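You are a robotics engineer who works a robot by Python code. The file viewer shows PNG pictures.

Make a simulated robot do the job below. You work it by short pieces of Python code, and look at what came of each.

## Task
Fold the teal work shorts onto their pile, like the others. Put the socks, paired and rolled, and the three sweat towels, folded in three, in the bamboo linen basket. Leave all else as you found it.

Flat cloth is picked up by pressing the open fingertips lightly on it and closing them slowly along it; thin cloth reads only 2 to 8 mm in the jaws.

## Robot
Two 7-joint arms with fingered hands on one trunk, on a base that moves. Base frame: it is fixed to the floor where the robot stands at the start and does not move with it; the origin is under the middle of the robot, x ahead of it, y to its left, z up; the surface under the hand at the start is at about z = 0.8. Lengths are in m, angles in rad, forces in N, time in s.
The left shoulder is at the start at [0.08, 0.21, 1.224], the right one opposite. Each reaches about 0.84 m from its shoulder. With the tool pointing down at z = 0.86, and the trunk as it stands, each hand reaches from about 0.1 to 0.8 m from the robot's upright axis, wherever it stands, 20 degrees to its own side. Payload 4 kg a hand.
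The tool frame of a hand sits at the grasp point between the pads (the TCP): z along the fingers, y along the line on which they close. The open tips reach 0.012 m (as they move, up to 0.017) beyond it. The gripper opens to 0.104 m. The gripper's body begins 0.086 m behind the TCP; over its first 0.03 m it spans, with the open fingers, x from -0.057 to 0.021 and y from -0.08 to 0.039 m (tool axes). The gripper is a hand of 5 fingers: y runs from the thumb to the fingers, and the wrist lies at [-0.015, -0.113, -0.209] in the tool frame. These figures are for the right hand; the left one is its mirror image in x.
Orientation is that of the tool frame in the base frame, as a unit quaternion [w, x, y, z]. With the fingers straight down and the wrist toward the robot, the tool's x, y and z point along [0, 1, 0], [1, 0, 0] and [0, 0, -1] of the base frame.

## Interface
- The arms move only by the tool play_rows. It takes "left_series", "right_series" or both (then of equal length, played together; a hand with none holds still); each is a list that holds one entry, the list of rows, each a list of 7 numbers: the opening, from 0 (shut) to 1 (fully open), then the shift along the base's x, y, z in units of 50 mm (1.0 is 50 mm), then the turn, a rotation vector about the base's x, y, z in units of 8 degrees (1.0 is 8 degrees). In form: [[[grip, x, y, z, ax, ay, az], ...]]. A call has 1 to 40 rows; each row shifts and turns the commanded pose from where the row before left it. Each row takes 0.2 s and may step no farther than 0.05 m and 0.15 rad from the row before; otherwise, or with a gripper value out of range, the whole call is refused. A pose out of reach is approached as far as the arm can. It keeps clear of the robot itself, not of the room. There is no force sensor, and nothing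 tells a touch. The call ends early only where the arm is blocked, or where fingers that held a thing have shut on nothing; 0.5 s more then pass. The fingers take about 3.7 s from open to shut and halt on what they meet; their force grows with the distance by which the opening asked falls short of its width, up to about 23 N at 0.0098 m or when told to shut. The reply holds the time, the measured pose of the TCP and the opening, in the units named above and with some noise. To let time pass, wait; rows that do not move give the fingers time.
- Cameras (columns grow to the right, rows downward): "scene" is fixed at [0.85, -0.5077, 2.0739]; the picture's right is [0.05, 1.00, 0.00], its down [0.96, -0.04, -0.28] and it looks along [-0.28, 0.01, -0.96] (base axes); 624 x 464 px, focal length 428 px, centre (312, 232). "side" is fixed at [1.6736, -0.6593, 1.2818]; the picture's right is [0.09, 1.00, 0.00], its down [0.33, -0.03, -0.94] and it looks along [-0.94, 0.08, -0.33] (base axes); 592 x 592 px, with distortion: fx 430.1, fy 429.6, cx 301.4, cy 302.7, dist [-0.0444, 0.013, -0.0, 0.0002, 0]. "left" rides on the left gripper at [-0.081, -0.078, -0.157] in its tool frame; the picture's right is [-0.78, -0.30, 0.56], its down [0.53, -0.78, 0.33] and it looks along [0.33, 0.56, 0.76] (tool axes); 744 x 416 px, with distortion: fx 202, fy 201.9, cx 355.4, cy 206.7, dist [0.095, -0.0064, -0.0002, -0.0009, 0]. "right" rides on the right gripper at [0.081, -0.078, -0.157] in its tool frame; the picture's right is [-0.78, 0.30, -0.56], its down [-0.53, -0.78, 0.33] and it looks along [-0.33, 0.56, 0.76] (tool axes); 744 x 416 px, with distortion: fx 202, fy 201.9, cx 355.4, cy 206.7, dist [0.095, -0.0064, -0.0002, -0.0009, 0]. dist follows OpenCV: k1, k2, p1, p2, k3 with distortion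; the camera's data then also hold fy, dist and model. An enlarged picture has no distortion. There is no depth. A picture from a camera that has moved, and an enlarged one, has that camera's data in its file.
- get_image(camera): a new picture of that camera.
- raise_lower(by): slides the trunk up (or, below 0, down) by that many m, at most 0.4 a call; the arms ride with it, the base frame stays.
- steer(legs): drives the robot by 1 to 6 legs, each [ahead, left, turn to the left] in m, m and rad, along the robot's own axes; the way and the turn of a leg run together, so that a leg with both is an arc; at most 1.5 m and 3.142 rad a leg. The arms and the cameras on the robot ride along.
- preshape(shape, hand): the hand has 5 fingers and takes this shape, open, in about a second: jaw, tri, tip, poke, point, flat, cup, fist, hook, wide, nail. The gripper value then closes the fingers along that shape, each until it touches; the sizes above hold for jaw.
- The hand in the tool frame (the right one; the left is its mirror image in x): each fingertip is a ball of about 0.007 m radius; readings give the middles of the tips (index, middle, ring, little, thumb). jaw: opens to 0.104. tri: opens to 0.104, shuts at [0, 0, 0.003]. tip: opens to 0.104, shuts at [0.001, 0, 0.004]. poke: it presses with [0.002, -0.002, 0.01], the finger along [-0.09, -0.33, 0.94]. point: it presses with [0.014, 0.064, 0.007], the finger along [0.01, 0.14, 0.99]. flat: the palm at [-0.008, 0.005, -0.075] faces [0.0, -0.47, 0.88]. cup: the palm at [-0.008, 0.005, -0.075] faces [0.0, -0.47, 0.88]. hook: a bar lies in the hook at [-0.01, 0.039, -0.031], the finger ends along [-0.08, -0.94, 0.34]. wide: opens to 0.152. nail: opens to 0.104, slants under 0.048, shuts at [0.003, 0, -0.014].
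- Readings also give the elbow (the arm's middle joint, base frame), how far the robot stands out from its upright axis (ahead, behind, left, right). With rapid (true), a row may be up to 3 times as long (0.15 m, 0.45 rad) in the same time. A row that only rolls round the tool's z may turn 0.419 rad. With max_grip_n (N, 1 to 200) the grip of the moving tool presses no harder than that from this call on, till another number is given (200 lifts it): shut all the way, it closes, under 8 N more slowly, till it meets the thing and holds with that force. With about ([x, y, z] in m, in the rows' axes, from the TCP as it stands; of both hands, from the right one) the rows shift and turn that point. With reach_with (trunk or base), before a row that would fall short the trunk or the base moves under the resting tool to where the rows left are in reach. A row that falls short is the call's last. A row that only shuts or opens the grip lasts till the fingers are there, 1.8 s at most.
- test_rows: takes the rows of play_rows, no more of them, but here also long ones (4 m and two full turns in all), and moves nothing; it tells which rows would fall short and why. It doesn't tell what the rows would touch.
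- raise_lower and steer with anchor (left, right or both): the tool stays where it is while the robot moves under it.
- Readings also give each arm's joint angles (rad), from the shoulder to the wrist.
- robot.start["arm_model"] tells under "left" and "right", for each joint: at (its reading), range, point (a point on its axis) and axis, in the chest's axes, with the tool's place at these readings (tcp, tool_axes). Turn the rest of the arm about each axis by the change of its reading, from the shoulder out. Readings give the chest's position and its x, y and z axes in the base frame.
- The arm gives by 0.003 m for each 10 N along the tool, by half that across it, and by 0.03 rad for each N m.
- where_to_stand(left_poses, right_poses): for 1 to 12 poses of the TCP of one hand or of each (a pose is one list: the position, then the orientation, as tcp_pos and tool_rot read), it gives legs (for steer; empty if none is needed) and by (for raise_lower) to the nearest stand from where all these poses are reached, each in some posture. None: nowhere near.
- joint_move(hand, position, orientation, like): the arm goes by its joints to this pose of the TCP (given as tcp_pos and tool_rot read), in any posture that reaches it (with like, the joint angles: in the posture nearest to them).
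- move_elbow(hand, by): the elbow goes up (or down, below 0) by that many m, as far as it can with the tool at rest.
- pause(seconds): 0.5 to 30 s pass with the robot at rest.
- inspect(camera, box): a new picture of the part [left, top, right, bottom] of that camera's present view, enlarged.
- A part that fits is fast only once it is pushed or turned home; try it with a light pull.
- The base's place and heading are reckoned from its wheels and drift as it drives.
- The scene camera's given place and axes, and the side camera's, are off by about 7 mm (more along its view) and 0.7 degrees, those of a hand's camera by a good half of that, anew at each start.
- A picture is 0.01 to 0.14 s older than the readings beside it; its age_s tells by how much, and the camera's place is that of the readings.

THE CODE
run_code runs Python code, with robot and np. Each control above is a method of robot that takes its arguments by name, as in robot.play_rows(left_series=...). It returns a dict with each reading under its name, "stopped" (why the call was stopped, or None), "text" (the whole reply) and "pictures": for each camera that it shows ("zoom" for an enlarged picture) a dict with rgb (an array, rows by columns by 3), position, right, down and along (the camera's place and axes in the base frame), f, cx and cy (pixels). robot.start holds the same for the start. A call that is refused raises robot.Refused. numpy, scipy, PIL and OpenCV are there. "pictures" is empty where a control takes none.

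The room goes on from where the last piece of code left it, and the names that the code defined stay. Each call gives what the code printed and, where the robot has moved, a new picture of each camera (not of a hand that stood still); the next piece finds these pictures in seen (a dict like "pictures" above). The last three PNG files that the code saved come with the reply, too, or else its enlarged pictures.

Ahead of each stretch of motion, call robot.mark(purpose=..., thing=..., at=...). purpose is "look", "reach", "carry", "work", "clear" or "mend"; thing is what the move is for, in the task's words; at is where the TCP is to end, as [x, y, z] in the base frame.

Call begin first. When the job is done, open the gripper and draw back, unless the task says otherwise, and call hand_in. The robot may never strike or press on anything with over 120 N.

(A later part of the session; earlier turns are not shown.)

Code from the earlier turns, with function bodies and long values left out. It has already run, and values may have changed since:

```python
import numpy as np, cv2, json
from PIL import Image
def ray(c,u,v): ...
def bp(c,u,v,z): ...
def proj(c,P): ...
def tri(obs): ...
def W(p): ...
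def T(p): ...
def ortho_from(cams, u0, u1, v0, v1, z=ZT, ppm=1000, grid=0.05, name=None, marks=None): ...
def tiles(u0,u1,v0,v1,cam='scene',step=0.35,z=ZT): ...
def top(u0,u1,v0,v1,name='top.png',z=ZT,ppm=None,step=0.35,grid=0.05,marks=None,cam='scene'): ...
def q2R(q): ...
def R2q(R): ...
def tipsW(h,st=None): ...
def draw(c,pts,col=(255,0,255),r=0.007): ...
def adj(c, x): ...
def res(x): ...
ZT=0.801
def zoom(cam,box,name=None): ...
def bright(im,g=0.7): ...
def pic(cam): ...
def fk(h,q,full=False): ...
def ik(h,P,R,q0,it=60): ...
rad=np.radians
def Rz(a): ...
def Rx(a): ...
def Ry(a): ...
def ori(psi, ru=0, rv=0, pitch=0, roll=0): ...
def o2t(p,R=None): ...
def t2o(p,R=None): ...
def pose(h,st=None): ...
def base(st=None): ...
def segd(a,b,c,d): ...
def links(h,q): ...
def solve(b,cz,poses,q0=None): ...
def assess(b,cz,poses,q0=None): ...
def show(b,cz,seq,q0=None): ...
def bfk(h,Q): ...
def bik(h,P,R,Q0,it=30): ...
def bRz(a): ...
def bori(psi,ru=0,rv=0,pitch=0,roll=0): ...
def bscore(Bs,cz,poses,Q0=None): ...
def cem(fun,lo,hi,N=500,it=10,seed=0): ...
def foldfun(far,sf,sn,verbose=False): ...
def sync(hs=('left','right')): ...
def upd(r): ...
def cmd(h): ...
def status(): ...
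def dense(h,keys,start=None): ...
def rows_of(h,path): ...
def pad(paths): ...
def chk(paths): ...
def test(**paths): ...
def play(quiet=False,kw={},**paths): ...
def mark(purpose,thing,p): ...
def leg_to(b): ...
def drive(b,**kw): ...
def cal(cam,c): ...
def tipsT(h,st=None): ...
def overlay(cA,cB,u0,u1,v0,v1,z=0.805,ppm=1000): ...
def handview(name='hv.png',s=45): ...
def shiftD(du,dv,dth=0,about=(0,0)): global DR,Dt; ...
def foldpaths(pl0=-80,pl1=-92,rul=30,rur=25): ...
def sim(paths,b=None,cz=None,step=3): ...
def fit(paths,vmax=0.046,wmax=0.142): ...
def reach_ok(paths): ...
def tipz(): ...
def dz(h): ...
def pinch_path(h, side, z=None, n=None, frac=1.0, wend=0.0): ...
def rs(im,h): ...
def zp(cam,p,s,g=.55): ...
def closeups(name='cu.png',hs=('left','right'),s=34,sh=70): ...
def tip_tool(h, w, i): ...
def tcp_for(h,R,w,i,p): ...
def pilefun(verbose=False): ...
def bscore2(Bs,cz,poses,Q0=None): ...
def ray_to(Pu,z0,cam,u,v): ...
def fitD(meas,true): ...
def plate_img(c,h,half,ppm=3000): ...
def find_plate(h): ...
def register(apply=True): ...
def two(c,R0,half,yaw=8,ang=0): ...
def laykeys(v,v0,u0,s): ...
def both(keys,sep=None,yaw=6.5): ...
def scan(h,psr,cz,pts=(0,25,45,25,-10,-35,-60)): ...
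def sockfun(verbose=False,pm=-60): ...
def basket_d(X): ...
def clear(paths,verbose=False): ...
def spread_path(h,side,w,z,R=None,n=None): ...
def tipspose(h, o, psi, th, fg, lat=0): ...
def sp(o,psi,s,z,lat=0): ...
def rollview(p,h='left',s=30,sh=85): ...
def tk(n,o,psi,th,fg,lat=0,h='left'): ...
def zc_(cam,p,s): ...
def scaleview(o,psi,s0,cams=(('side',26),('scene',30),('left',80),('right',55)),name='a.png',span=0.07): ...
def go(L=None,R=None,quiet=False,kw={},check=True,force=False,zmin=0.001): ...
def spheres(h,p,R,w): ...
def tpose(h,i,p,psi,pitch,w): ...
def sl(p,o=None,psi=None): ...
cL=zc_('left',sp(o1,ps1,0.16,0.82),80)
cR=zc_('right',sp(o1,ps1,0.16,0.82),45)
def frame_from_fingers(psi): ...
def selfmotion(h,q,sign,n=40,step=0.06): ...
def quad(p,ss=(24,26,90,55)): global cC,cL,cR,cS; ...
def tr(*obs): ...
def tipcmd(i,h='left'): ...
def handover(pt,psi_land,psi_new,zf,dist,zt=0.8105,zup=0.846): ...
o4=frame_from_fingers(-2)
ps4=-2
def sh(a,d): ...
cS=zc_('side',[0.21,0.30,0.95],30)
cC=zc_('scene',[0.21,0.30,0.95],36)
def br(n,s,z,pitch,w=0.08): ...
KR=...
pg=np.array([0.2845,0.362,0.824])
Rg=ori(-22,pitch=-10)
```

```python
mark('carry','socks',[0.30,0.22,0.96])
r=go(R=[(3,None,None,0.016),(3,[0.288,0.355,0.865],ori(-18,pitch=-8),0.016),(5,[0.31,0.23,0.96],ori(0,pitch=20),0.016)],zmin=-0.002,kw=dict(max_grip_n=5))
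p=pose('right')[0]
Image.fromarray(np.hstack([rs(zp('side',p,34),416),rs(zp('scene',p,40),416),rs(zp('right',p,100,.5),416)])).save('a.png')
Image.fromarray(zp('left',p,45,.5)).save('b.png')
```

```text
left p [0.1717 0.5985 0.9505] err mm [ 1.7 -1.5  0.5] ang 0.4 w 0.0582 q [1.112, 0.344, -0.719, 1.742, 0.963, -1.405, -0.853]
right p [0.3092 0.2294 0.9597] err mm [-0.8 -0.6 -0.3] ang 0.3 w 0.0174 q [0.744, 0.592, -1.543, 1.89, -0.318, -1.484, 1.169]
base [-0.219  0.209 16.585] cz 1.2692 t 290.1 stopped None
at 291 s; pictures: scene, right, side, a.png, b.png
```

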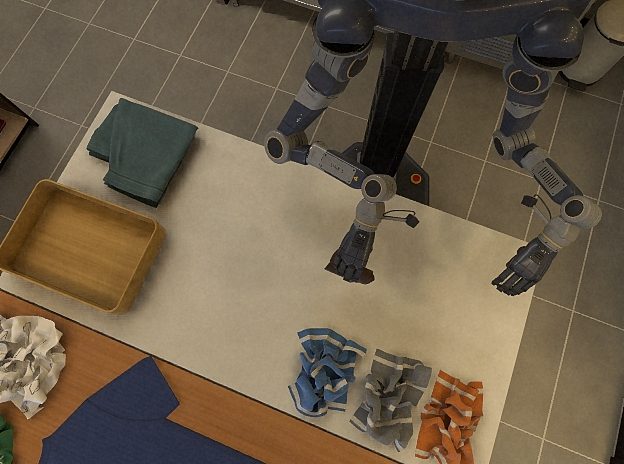

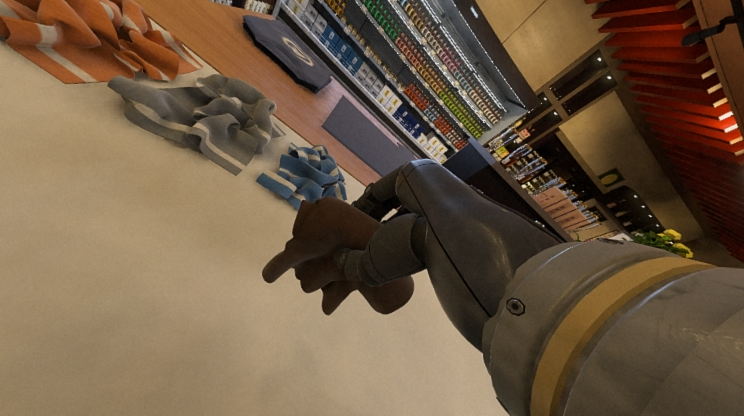

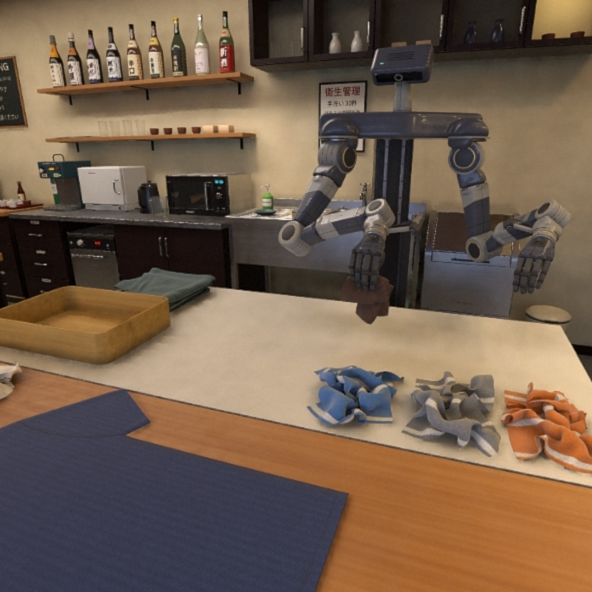

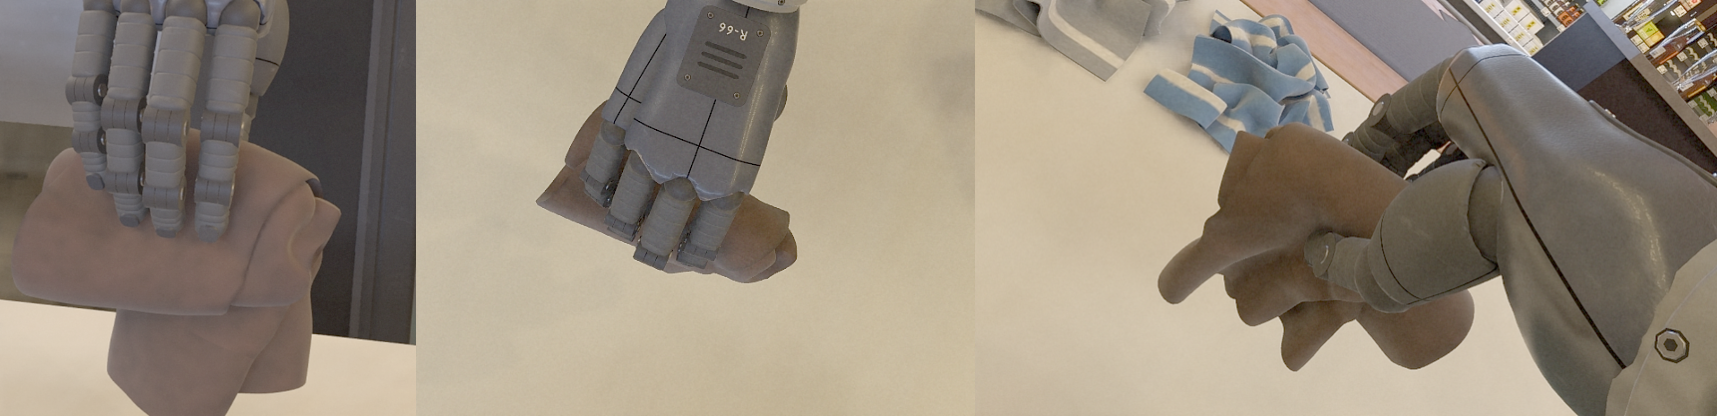

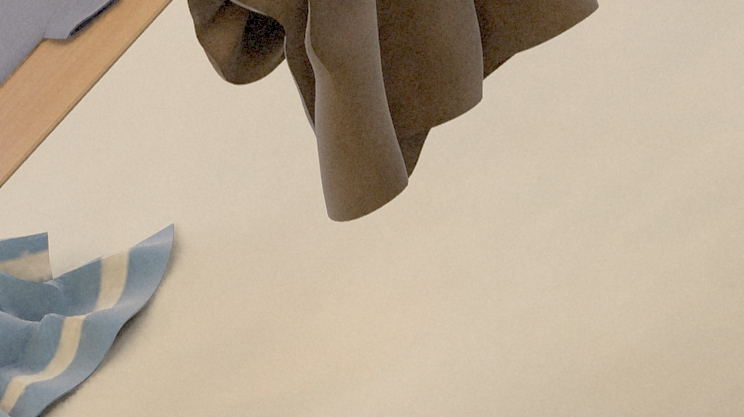

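```python
bt=[-0.185,-0.23,16.5]
for p,R in (([0.625,-0.435,0.90],ori(5,pitch=25)),([0.56,-0.44,0.84],ori(5,pitch=25)),([0.60,-0.435,0.835],ori(5,pitch=8))):
    print(assess(bt,1.269,{'right':(np.array(p),R)})[0])
mark('carry','socks',[0.60,-0.435,0.84])
drive(bt);register();status()
```

```text
{'right': {'e': np.float64(0.0), 'm': np.float64(0.74), 'j': 3, 'el': np.float64(0.77), 'ez': np.float64(1.13)}}
{'right': {'e': np.float64(0.0), 'm': np.float64(0.84), 'j': 0, 'el': np.float64(0.95), 'ez': np.float64(1.08)}}
{'right': {'e': np.float64(0.0), 'm': np.float64(0.49), 'j': 3, 'el': np.float64(0.53), 'ez': np.float64(1.13)}}
left p [0.2053 0.1617 0.9497] err mm [0. 0. 0.] ang 0.0 w 0.0582 q [1.114, 0.344, -0.719, 1.742, 0.963, -1.405, -0.853]
right p [ 0.3417 -0.2087  0.9597] err mm [0. 0. 0.] ang 0.0 w 0.0164 q [0.744, 0.593, -1.541, 1.888, -0.316, -1.482, 1.173]
base [-0.189 -0.227 15.955] cz 1.2692 t 293.6 stopped None
left off mm [  2.1 -10.2] ncc 0.87
right off mm [ 4.7 -4.9] ncc 0.9
shift [ 0.0034 -0.0076] turn 0.5278421719715214
left p [0.207  0.1539 0.9497] err mm [0. 0. 0.] ang 0.0 w 0.0582 q [1.114, 0.344, -0.719, 1.742, 0.963, -1.405, -0.853]
right p [ 0.3468 -0.2153  0.9597] err mm [0. 0. 0.] ang 0.0 w 0.0164 q [0.744, 0.593, -1.541, 1.888, -0.316, -1.482, 1.173]
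base [-0.184 -0.238 16.482] cz 1.2692 t 293.6 stopped None
at 294 s; pictures: scene, right, left, side, 814_zoom.png, 815_zoom.png
```

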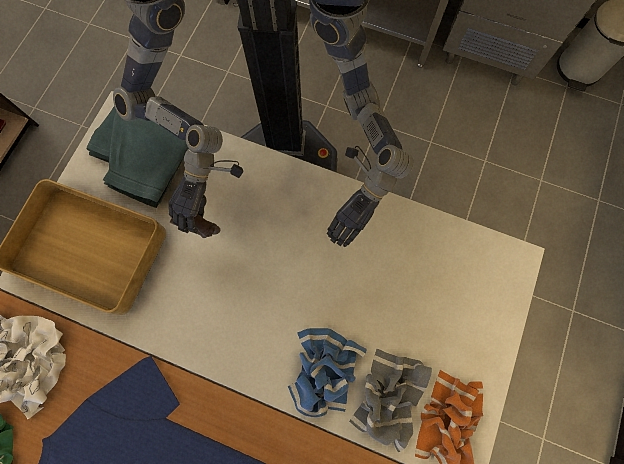

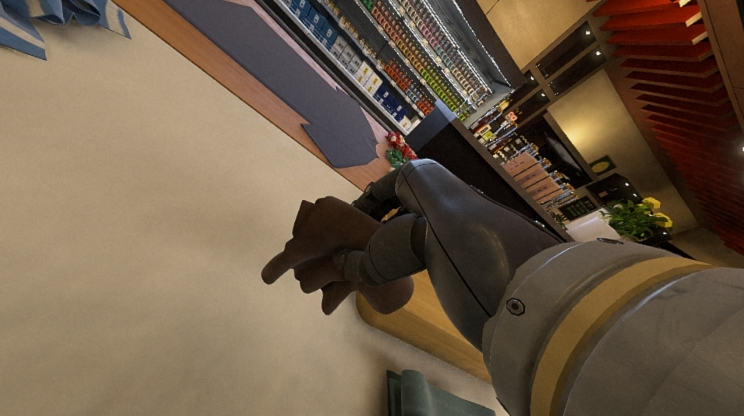

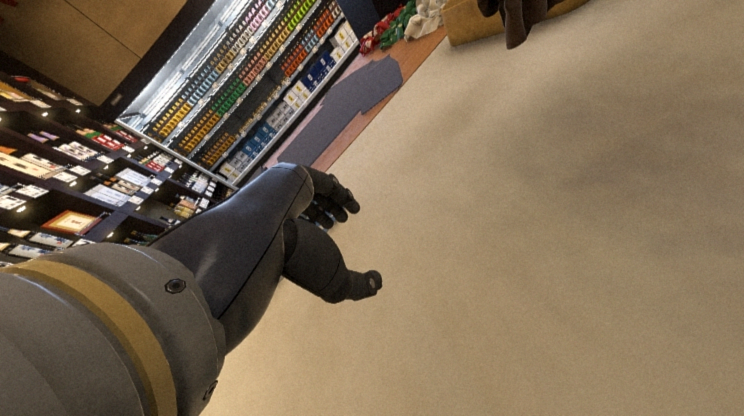

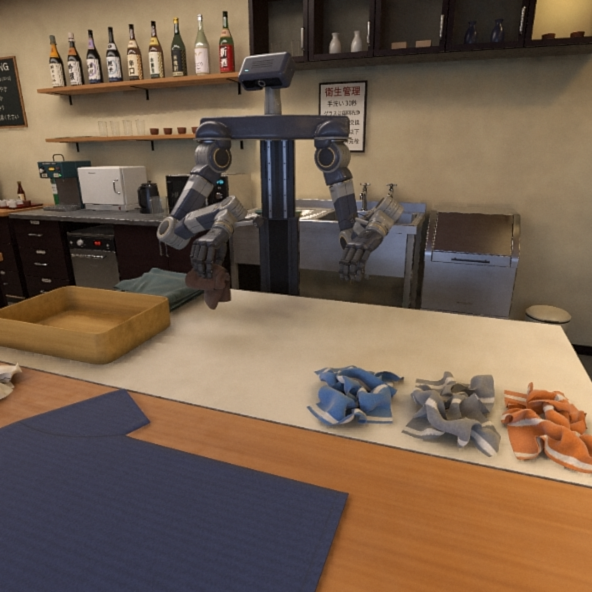

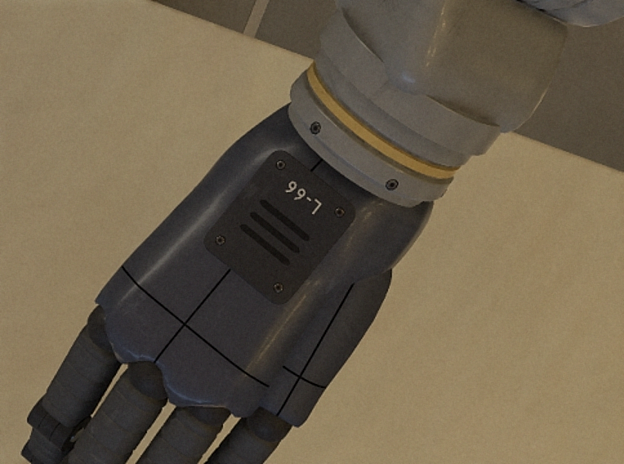

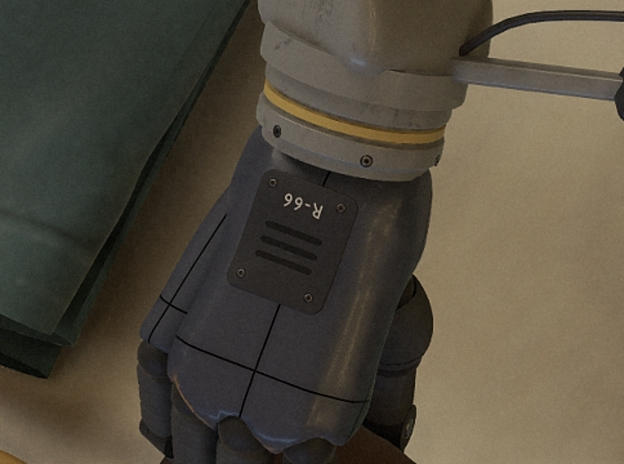

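```python
p=pose('right')[0]
quad(p-[0,0,0.03],(36,45,50,100))
top(0.32,0.72,-0.78,-0.28,'t.png',ppm=1800,grid=0.02,z=0.886)
```

```text
at 294 s; pictures: a.png, b.png, t.png
```

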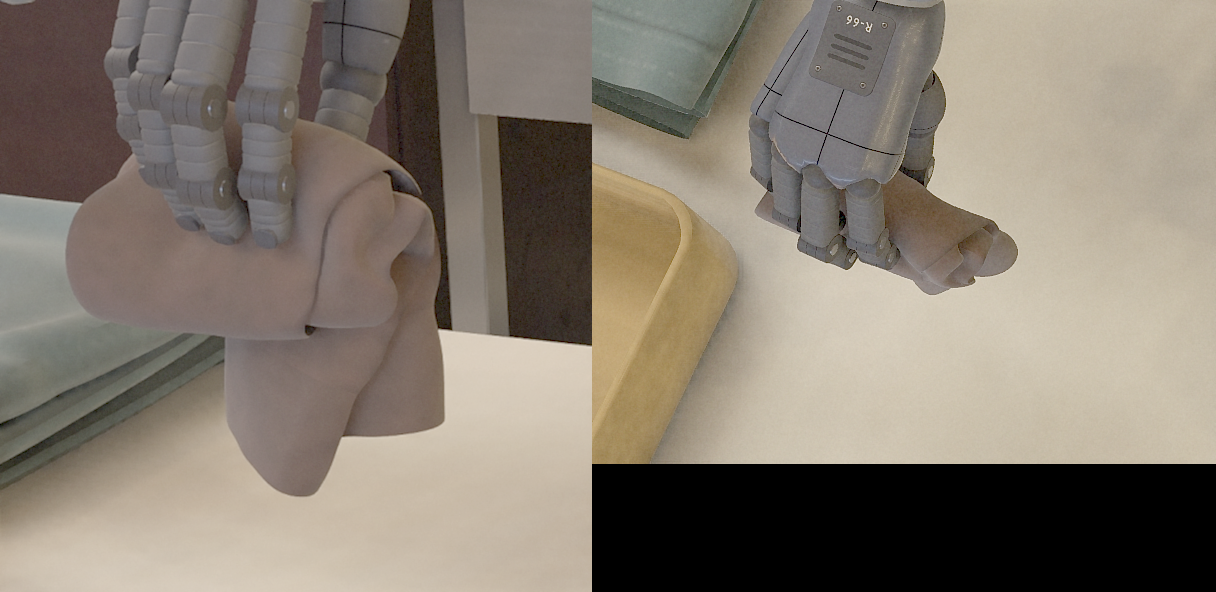

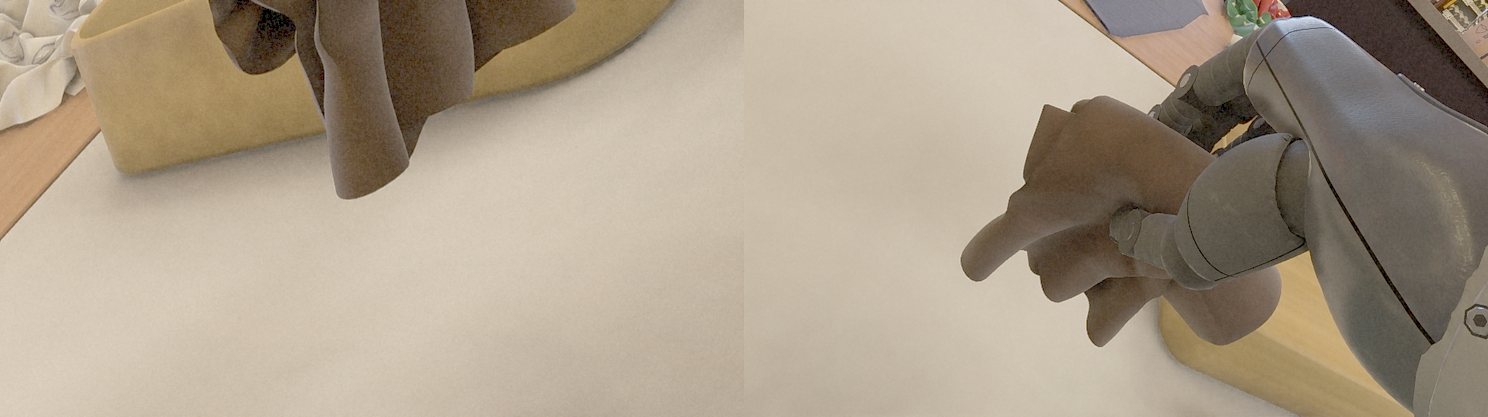

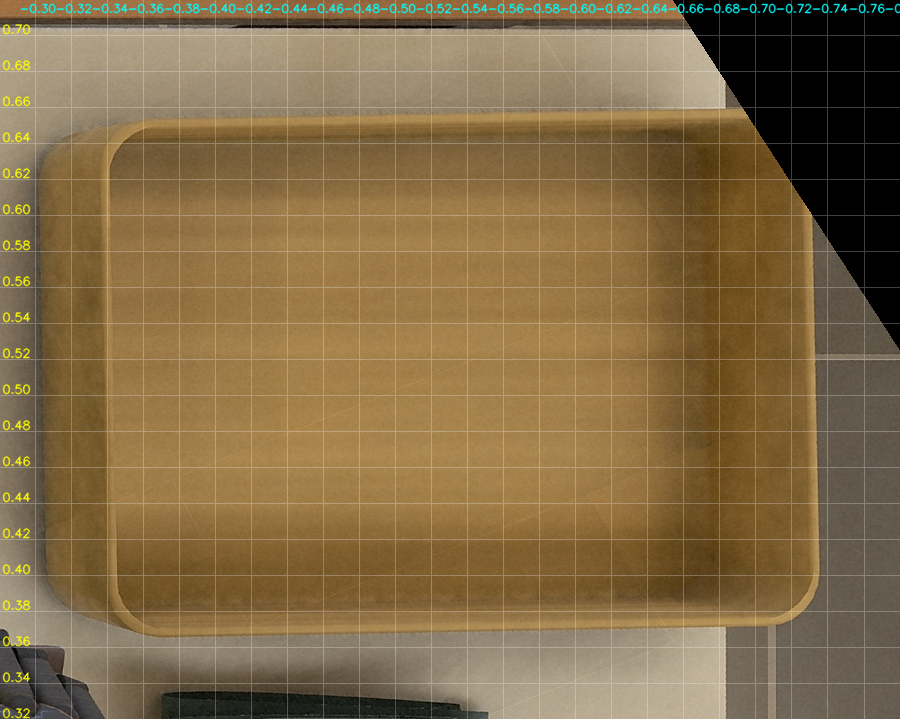

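```python
p=pose('right')[0]
for n,o in (('B corner',((cS,440,422),(cL,345,195),(cR,972-744,272),(cC,1010-592,260))),('A corner',((cS,303,494),(cL,412,168))),('roll front L',((cS,312,330),(cC,935-592,292))),('roll R',((cS,70,250),(cC,757-592,208)))):
    q,e=tr(*o);print(n,(q-p).round(3),e)
```

```text
B corner [-0.02   0.041 -0.08 ] [0.0026, 0.0047, 0.0081, 0.0038]
A corner [-0.002 -0.003 -0.104] [0.0006, 0.0006]
roll front L [ 0.024  0.025 -0.034] [0.0029, 0.0029]
roll R [ 0.019 -0.075 -0.016] [0.0004, 0.0004]
at 294 s; pictures: none, as the robot has not moved
```

```python
v_=-0.422
KR=[(4,[0.47,-0.31,1.0],ori(2,pitch=26),0.016),(4,[0.615,v_+0.01,0.99],ori(2,pitch=34),0.016),(3,[0.632,v_,0.925],ori(2,pitch=36),0.016),(2,[0.612,v_,0.893],ori(2,pitch=36),0.016),(2,[0.588,v_,0.872],ori(2,pitch=33),0.016),(3,[0.570,v_,0.846],ori(2,pitch=26),0.016)]
P=fit({'right':dense('right',KR)});G,Z,B=clear(P);print(B.round(3))
r=go(R=KR)
p=pose('right')[0]
Image.fromarray(np.hstack([rs(zp('side',p,44),416),rs(zp('scene',p,40),416),rs(zp('right',p,100,.5),416)])).save('a.png')
```

```text
[0.111 0.11  0.106 0.101 0.096 0.096 0.1   0.104 0.089 0.069 0.046 0.03  0.019 0.019 0.028 0.038 0.043 0.042 0.043]
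left p [0.2074 0.151  0.9505] err mm [ 0.3 -2.8  0.8] ang 0.2 w 0.0582 q [1.114, 0.342, -0.719, 1.744, 0.963, -1.405, -0.857]
right p [ 0.5708 -0.4251  0.8458] err mm [ 0.8 -3.1 -0.2] ang 0.2 w 0.0165 q [0.948, 0.754, -1.316, 0.988, -0.126, -0.344, 0.991]
base [-0.184 -0.239 16.482] cz 1.27 t 298.3 stopped None
at 299 s; pictures: scene, right, side, a.png
```

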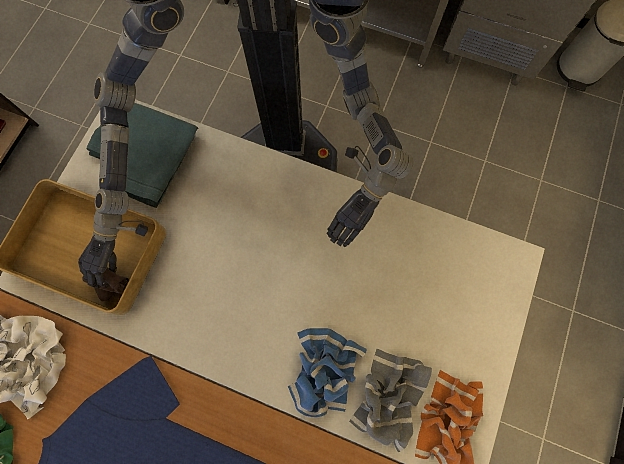

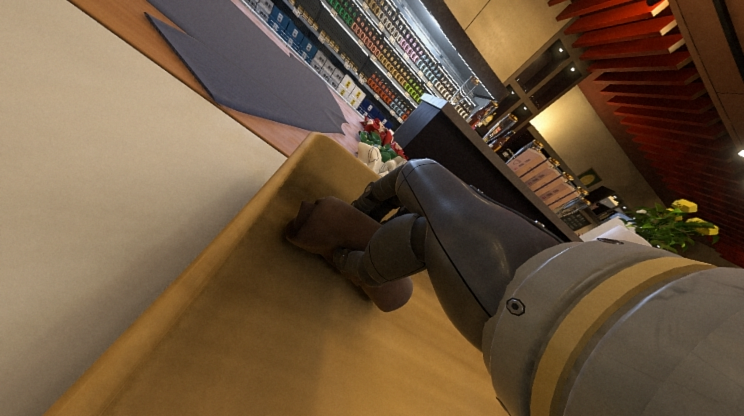

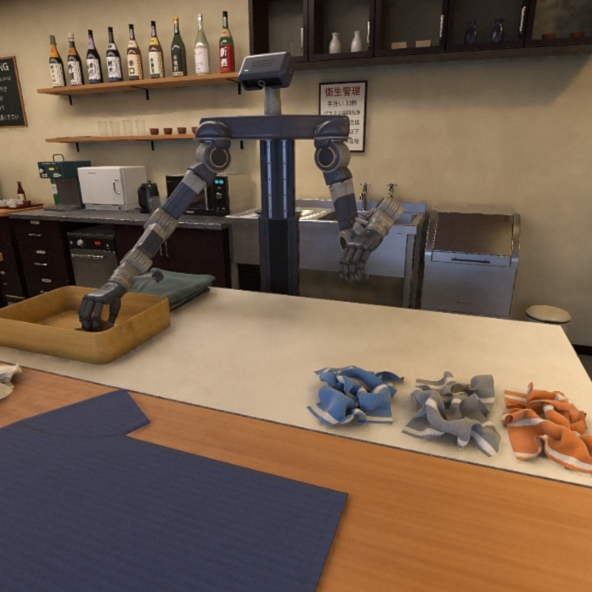

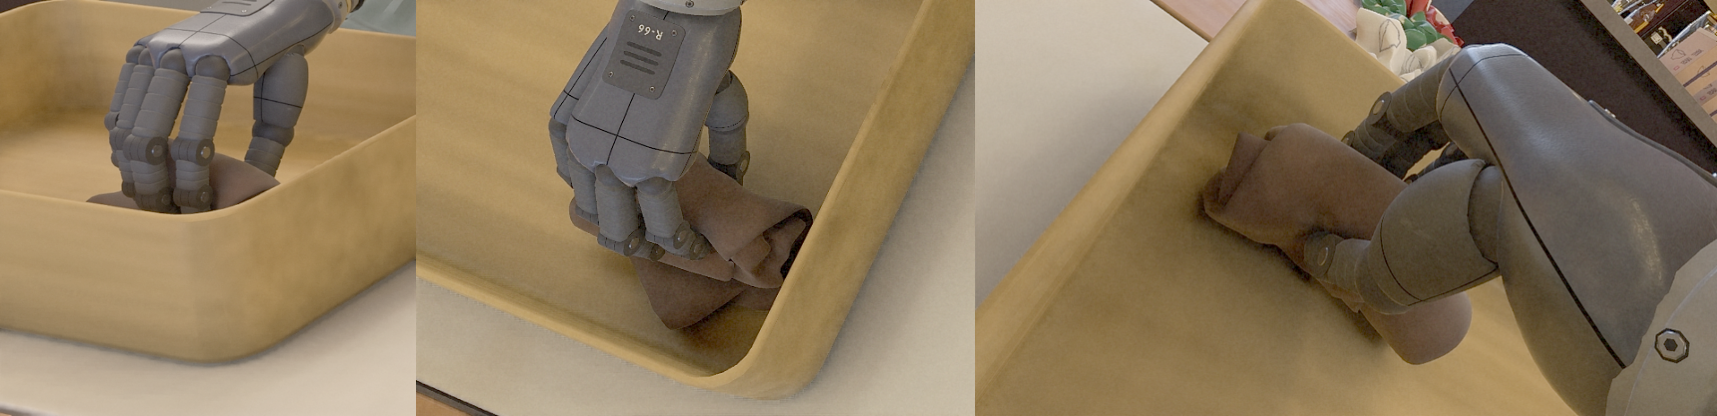

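```python
sync(('right',));v_=cmd('right')[0][1]
KR=[(3,[0.597,v_,0.840],ori(2,pitch=8),0.016),(7,[0.588,v_,0.841],ori(2,pitch=8),0.058),(4,[0.572,v_,0.93],ori(2,pitch=12),0.066),(4,[0.46,-0.33,0.98],ori(8,pitch=12),0.066)]
P=fit({'right':dense('right',KR)});G,Z,B=clear(P);print(B.round(3))
mark('clear','socks',KR[-1][1])
r=go(R=KR)
p=np.array([0.595,-0.43,0.83])
Image.fromarray(np.hstack([rs(zp('side',p,44),480),rs(zp('scene',p,36),480)])).save('a.png')
```

```text
[0.032 0.017 0.01  0.008 0.007 0.007 0.006 0.006 0.007 0.007 0.009 0.014 0.023 0.04  0.06  0.08  0.073 0.071 0.076]
left p [0.2074 0.1512 0.9505] err mm [ 0.4 -2.7  0.8] ang 0.2 w 0.0582 q [1.114, 0.344, -0.719, 1.745, 0.963, -1.405, -0.853]
right p [ 0.4593 -0.3286  0.9808] err mm [-0.7  1.4  0.8] ang 0.2 w 0.064 q [1.028, 1.187, -1.621, 1.677, 0.485, -1.023, 1.021]
base [-0.184 -0.239 16.482] cz 1.269 t 303.9 stopped None
at 304 s; pictures: scene, right, side, a.png
```

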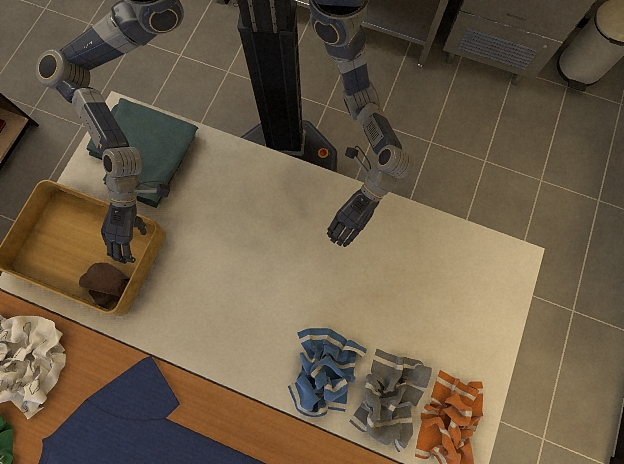

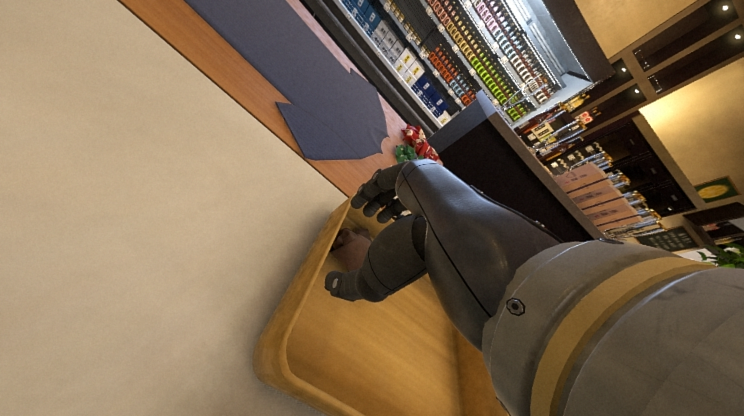

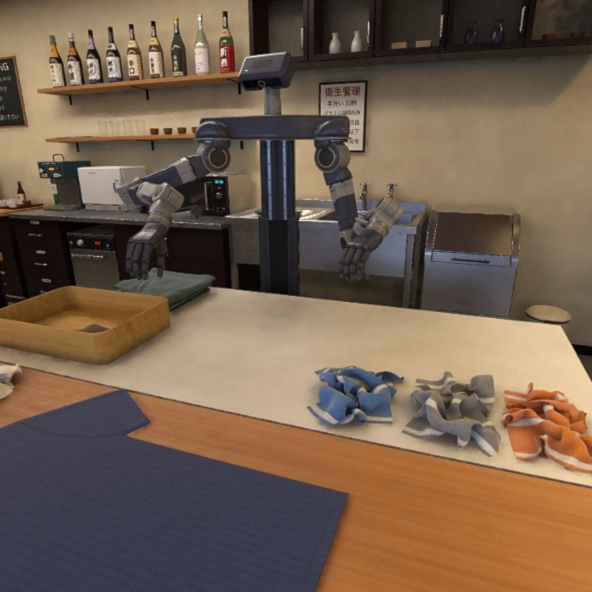

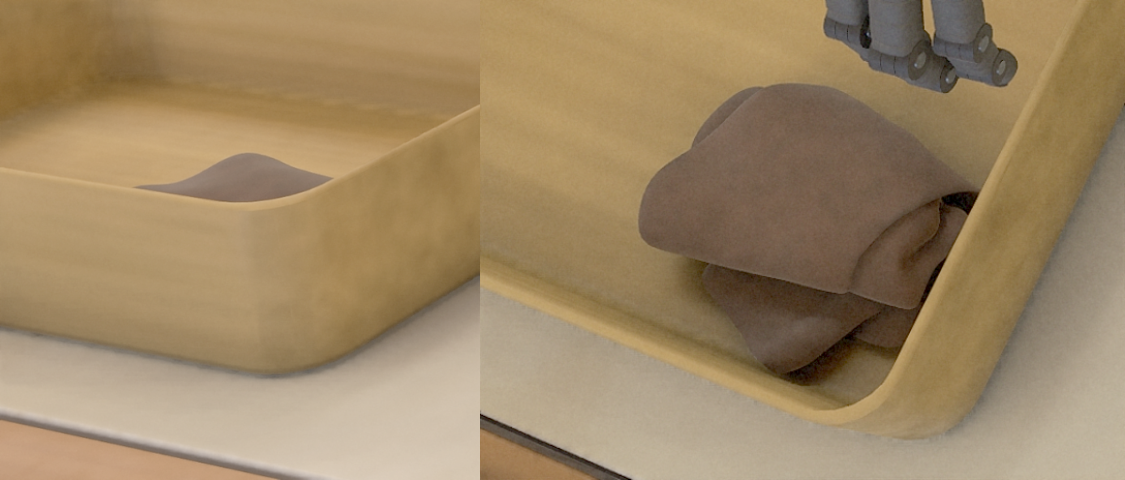

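```python
top(0.48,0.68,-0.56,-0.32,'t.png',ppm=3000,grid=0.02,z=0.83)
top(0.40,0.73,0.10,0.75,'t2.png',ppm=2400,grid=0.02,z=0.81)
Image.fromarray(np.hstack([rs(zp('side',[0.56,v,0.82],52),592) for v in(0.25,0.45,0.62)])).save('a.png')
```

```text
at 304 s; pictures: t.png, t2.png, a.png
```

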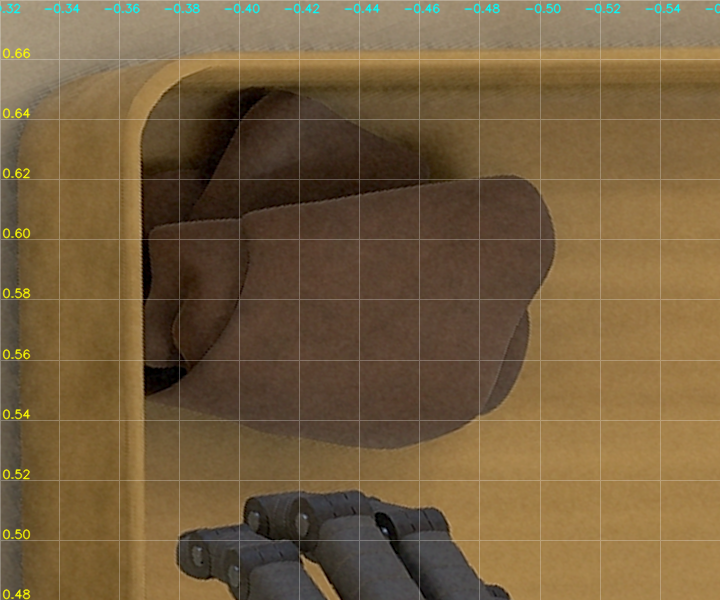

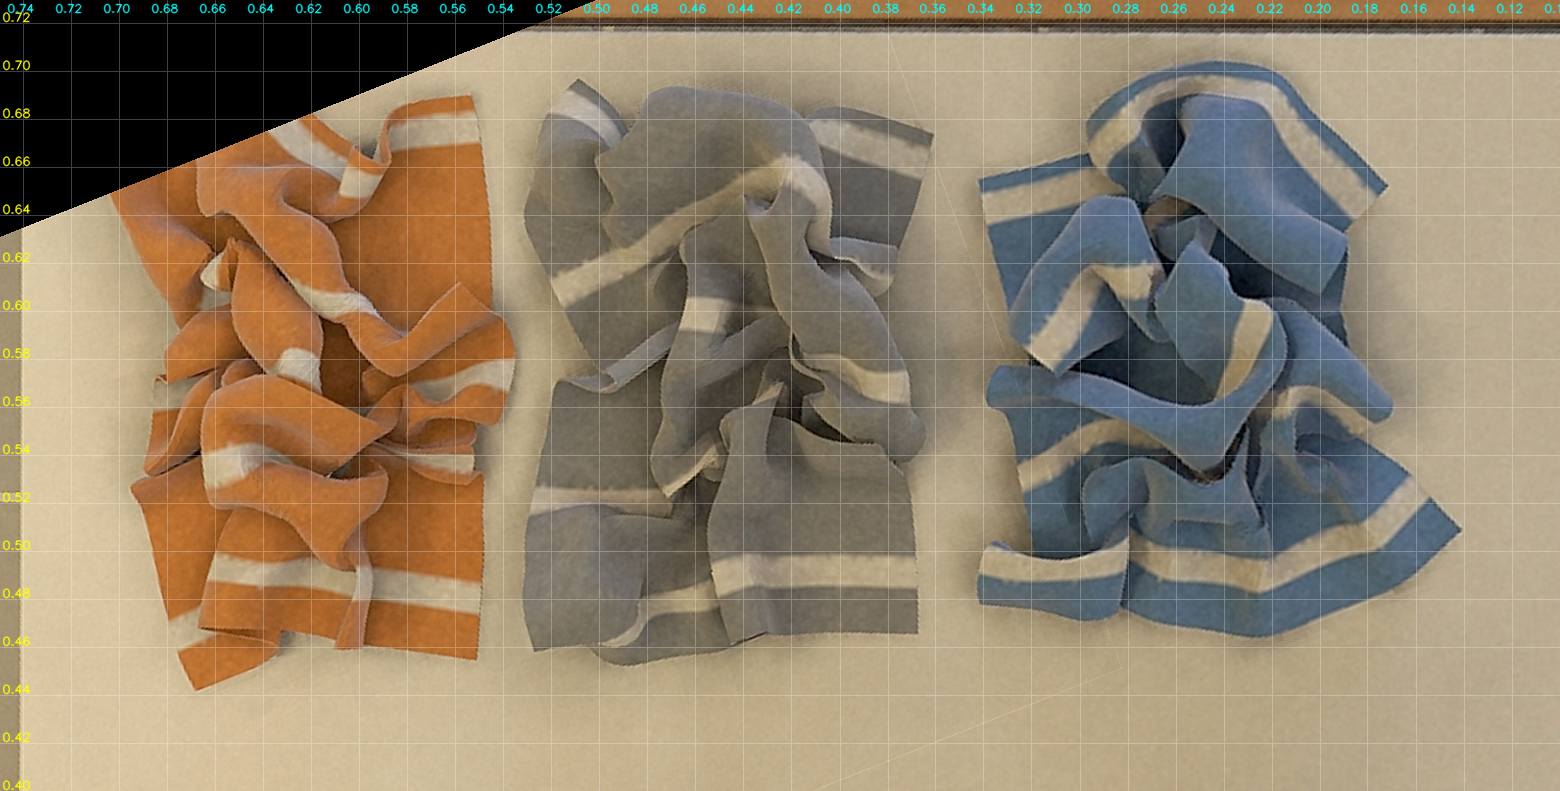

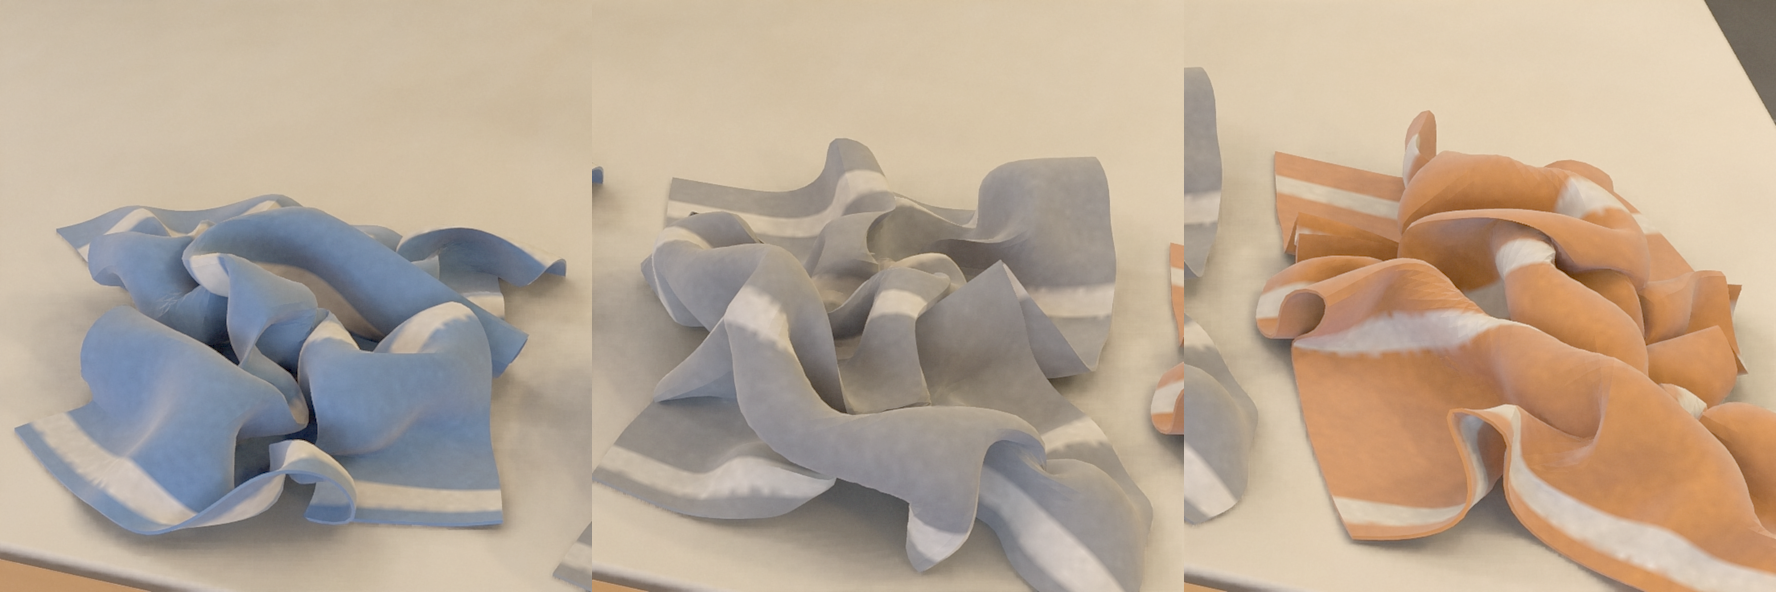

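```python
def pair(p,name,ss=(22,22)):
    a=zc_('side',p,ss[0]);b=zc_('scene',p,ss[1])
    Image.fromarray(np.hstack([bright(a['rgb'],.6),np.pad(bright(b['rgb'],.6),((0,128),(0,0),(0,0)))])).save(name);return a,b
aS,aC=pair([0.50,0.31,0.815],'a.png',(22,20));bS,bC=pair([0.515,0.18,0.81],'b.png',(22,20))
```

```text
at 304 s; pictures: a.png, b.png
```

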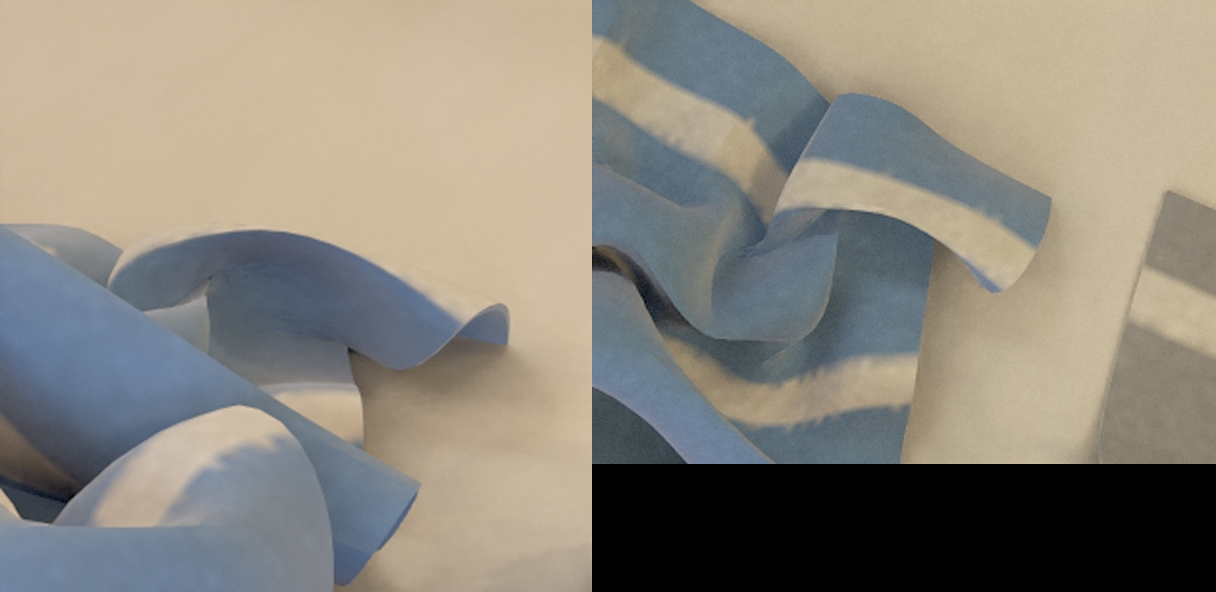

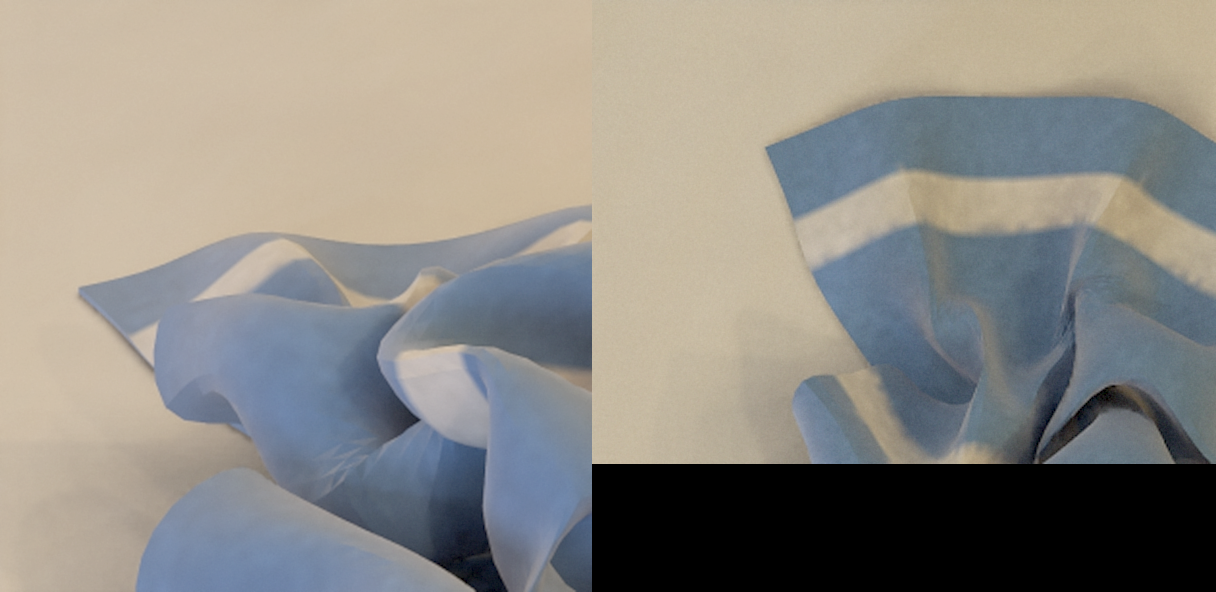

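```python
for n,a,b in (('corner',(508,345),(1052,198)),('edge top',(497,304),(1030,250)),('fold end',(410,367),(995,291)),('edge on table',(350,348),(934,240)),('canopy top',(270,231),(850,209)),('canopy right',(112,280),(775,215))):
    print(n,tr((aS,*a),(aC,b[0]-592,b[1])))
for n,a,b in (('corner',(80,290),(766,147)),('stripe0',(128,333),(794,219)),('stripe1',(153,365),(812,271)),('ridge edge',(262,233),(905,98)),('ridge stripe',(278,240),(905,170)),('overhang',(165,408),(795,405))):
    print(n,tr((bS,*a),(bC,b[0]-592,b[1])))
```

```text
corner (array([0.4776, 0.3426, 0.8004]), [0.0002, 0.0002])
edge top (array([0.4918, 0.3407, 0.8153]), [0.0004, 0.0004])
fold end (array([0.5044, 0.3327, 0.8087]), [0.0036, 0.0036])
edge on table (array([0.4979, 0.3185, 0.8061]), [0.0, 0.0])
canopy top (array([0.4987, 0.2997, 0.825 ]), [0.0043, 0.0043])
canopy right (array([0.5071, 0.2797, 0.8165]), [0.0001, 0.0001])
corner (array([0.5089, 0.1399, 0.8004]), [0.0004, 0.0004])
stripe0 (array([0.5225, 0.153 , 0.8014]), [0.0005, 0.0005])
stripe1 (array([0.5326, 0.1613, 0.8021]), [0.0011, 0.0011])
ridge edge (array([0.4854, 0.167 , 0.8046]), [0.0014, 0.0014])
ridge stripe (array([0.5018, 0.174 , 0.8127]), [0.001, 0.001])
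overhang (array([0.5632, 0.1711, 0.8121]), [0.0004, 0.0004])
at 304 s; pictures: none, as the robot has not moved
```

```python
bt=[-0.174,0.24,5]
def hd(a): return np.array([np.cos(rad(a)),np.sin(rad(a)),0])
psR,psL=46,-14
thR=np.array([0.5089,0.1399,0])+0.007*hd(42)+0.022*hd(131);wR=0.032
pR=thR+hd(psR)*(wR/2+0.008)+[0,0,0.812]
thL=np.array([0.467,0.321,0]);wL=0.042
pL=thL+hd(psL)*(wL/2+0.008)+[0,0,0.8145]
print(pR,pL,assess(bt,1.269,{'left':(pL,ori(psL)),'right':(pR,ori(psR))})[0])
mark('reach','blue sweat towel',(pR+pL)/2)
drive(bt);register()
KL=[(7,pL+[-0.008,0.004,0.06],ori(psL,pitch=4),wL)];KR=[(7,pR+[-0.008,-0.008,0.06],ori(psR,pitch=4),wR)]
r=go(L=KL,R=KR);register()
def tipmarks(h,p,R,w):
    return [p+R@tip_tool(h,w,i) for i in(0,1,4)]
def aim(items,name='a.png',s=60):
    ims=[]
    for h,p,R,w in items:
        row=[]
        for cam,ss in((h,s),('side',26)):
            c=zc_(cam,p,ss);im=bright(c['rgb'],.6).copy()
            for q in tipmarks(h,p,R,w):
                q=q.copy();q[2]=ZT+0.002;cv2.circle(im,tuple(map(int,proj(c,W(q)))),4,(255,0,0),-1)
            row.append(rs(im,416))
        ims.append(np.hstack(row))
    Image.fromarray(np.vstack(ims)).save(name)
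aim([('left',pL,ori(psL),wL),('right',pR,ori(psR),wR)])
```

```text
[0.5163 0.1785 0.812 ] [0.4951 0.314  0.8145] {'left': {'e': np.float64(0.0), 'm': np.float64(0.49), 'j': 3, 'el': np.float64(0.52), 'ez': np.float64(1.08)}, 'right': {'e': np.float64(0.0), 'm': np.float64(0.31), 'j': 3, 'el': np.float64(0.35), 'ez': np.float64(1.13)}, 'gap': np.float64(0.026)}
left p [0.2772 0.5533 0.9501] err mm [0. 0. 0.] ang 0.0 w 0.0582 q [1.114, 0.344, -0.719, 1.744, 0.963, -1.405, -0.853]
right p [0.4336 0.0347 0.9808] err mm [0. 0. 0.] ang 0.0 w 0.064 q [1.028, 1.187, -1.621, 1.677, 0.485, -1.023, 1.021]
base [-0.182  0.241  5.711] cz 1.269 t 307.2 stopped None
left off mm [1.1 3. ] ncc 0.78
right off mm [-2.3  4.4] ncc 0.92
shift [-0.0006  0.0037] turn -0.2887150663222007
left p [0.4882 0.3186 0.8737] err mm [ 1.   0.6 -0.8] ang 0.3 w 0.0426 q [0.0, 0.874, -0.752, 0.833, 0.389, -0.853, 0.253]
right p [0.5085 0.1699 0.8719] err mm [ 0.2 -0.5 -0.1] ang 0.4 w 0.0325 q [0.459, 1.164, -1.538, 0.749, 1.672, -0.654, -0.621]
base [-0.182  0.248  5.422] cz 1.2687 t 310.0 stopped None
left off mm [ 0.7 -1.8] ncc 0.89
right off mm [-1.1 -2.4] ncc 0.89
shift [-0.0002 -0.0021] turn -0.5402707037432498
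at 310 s; pictures: scene, right, left, side, a.png
```

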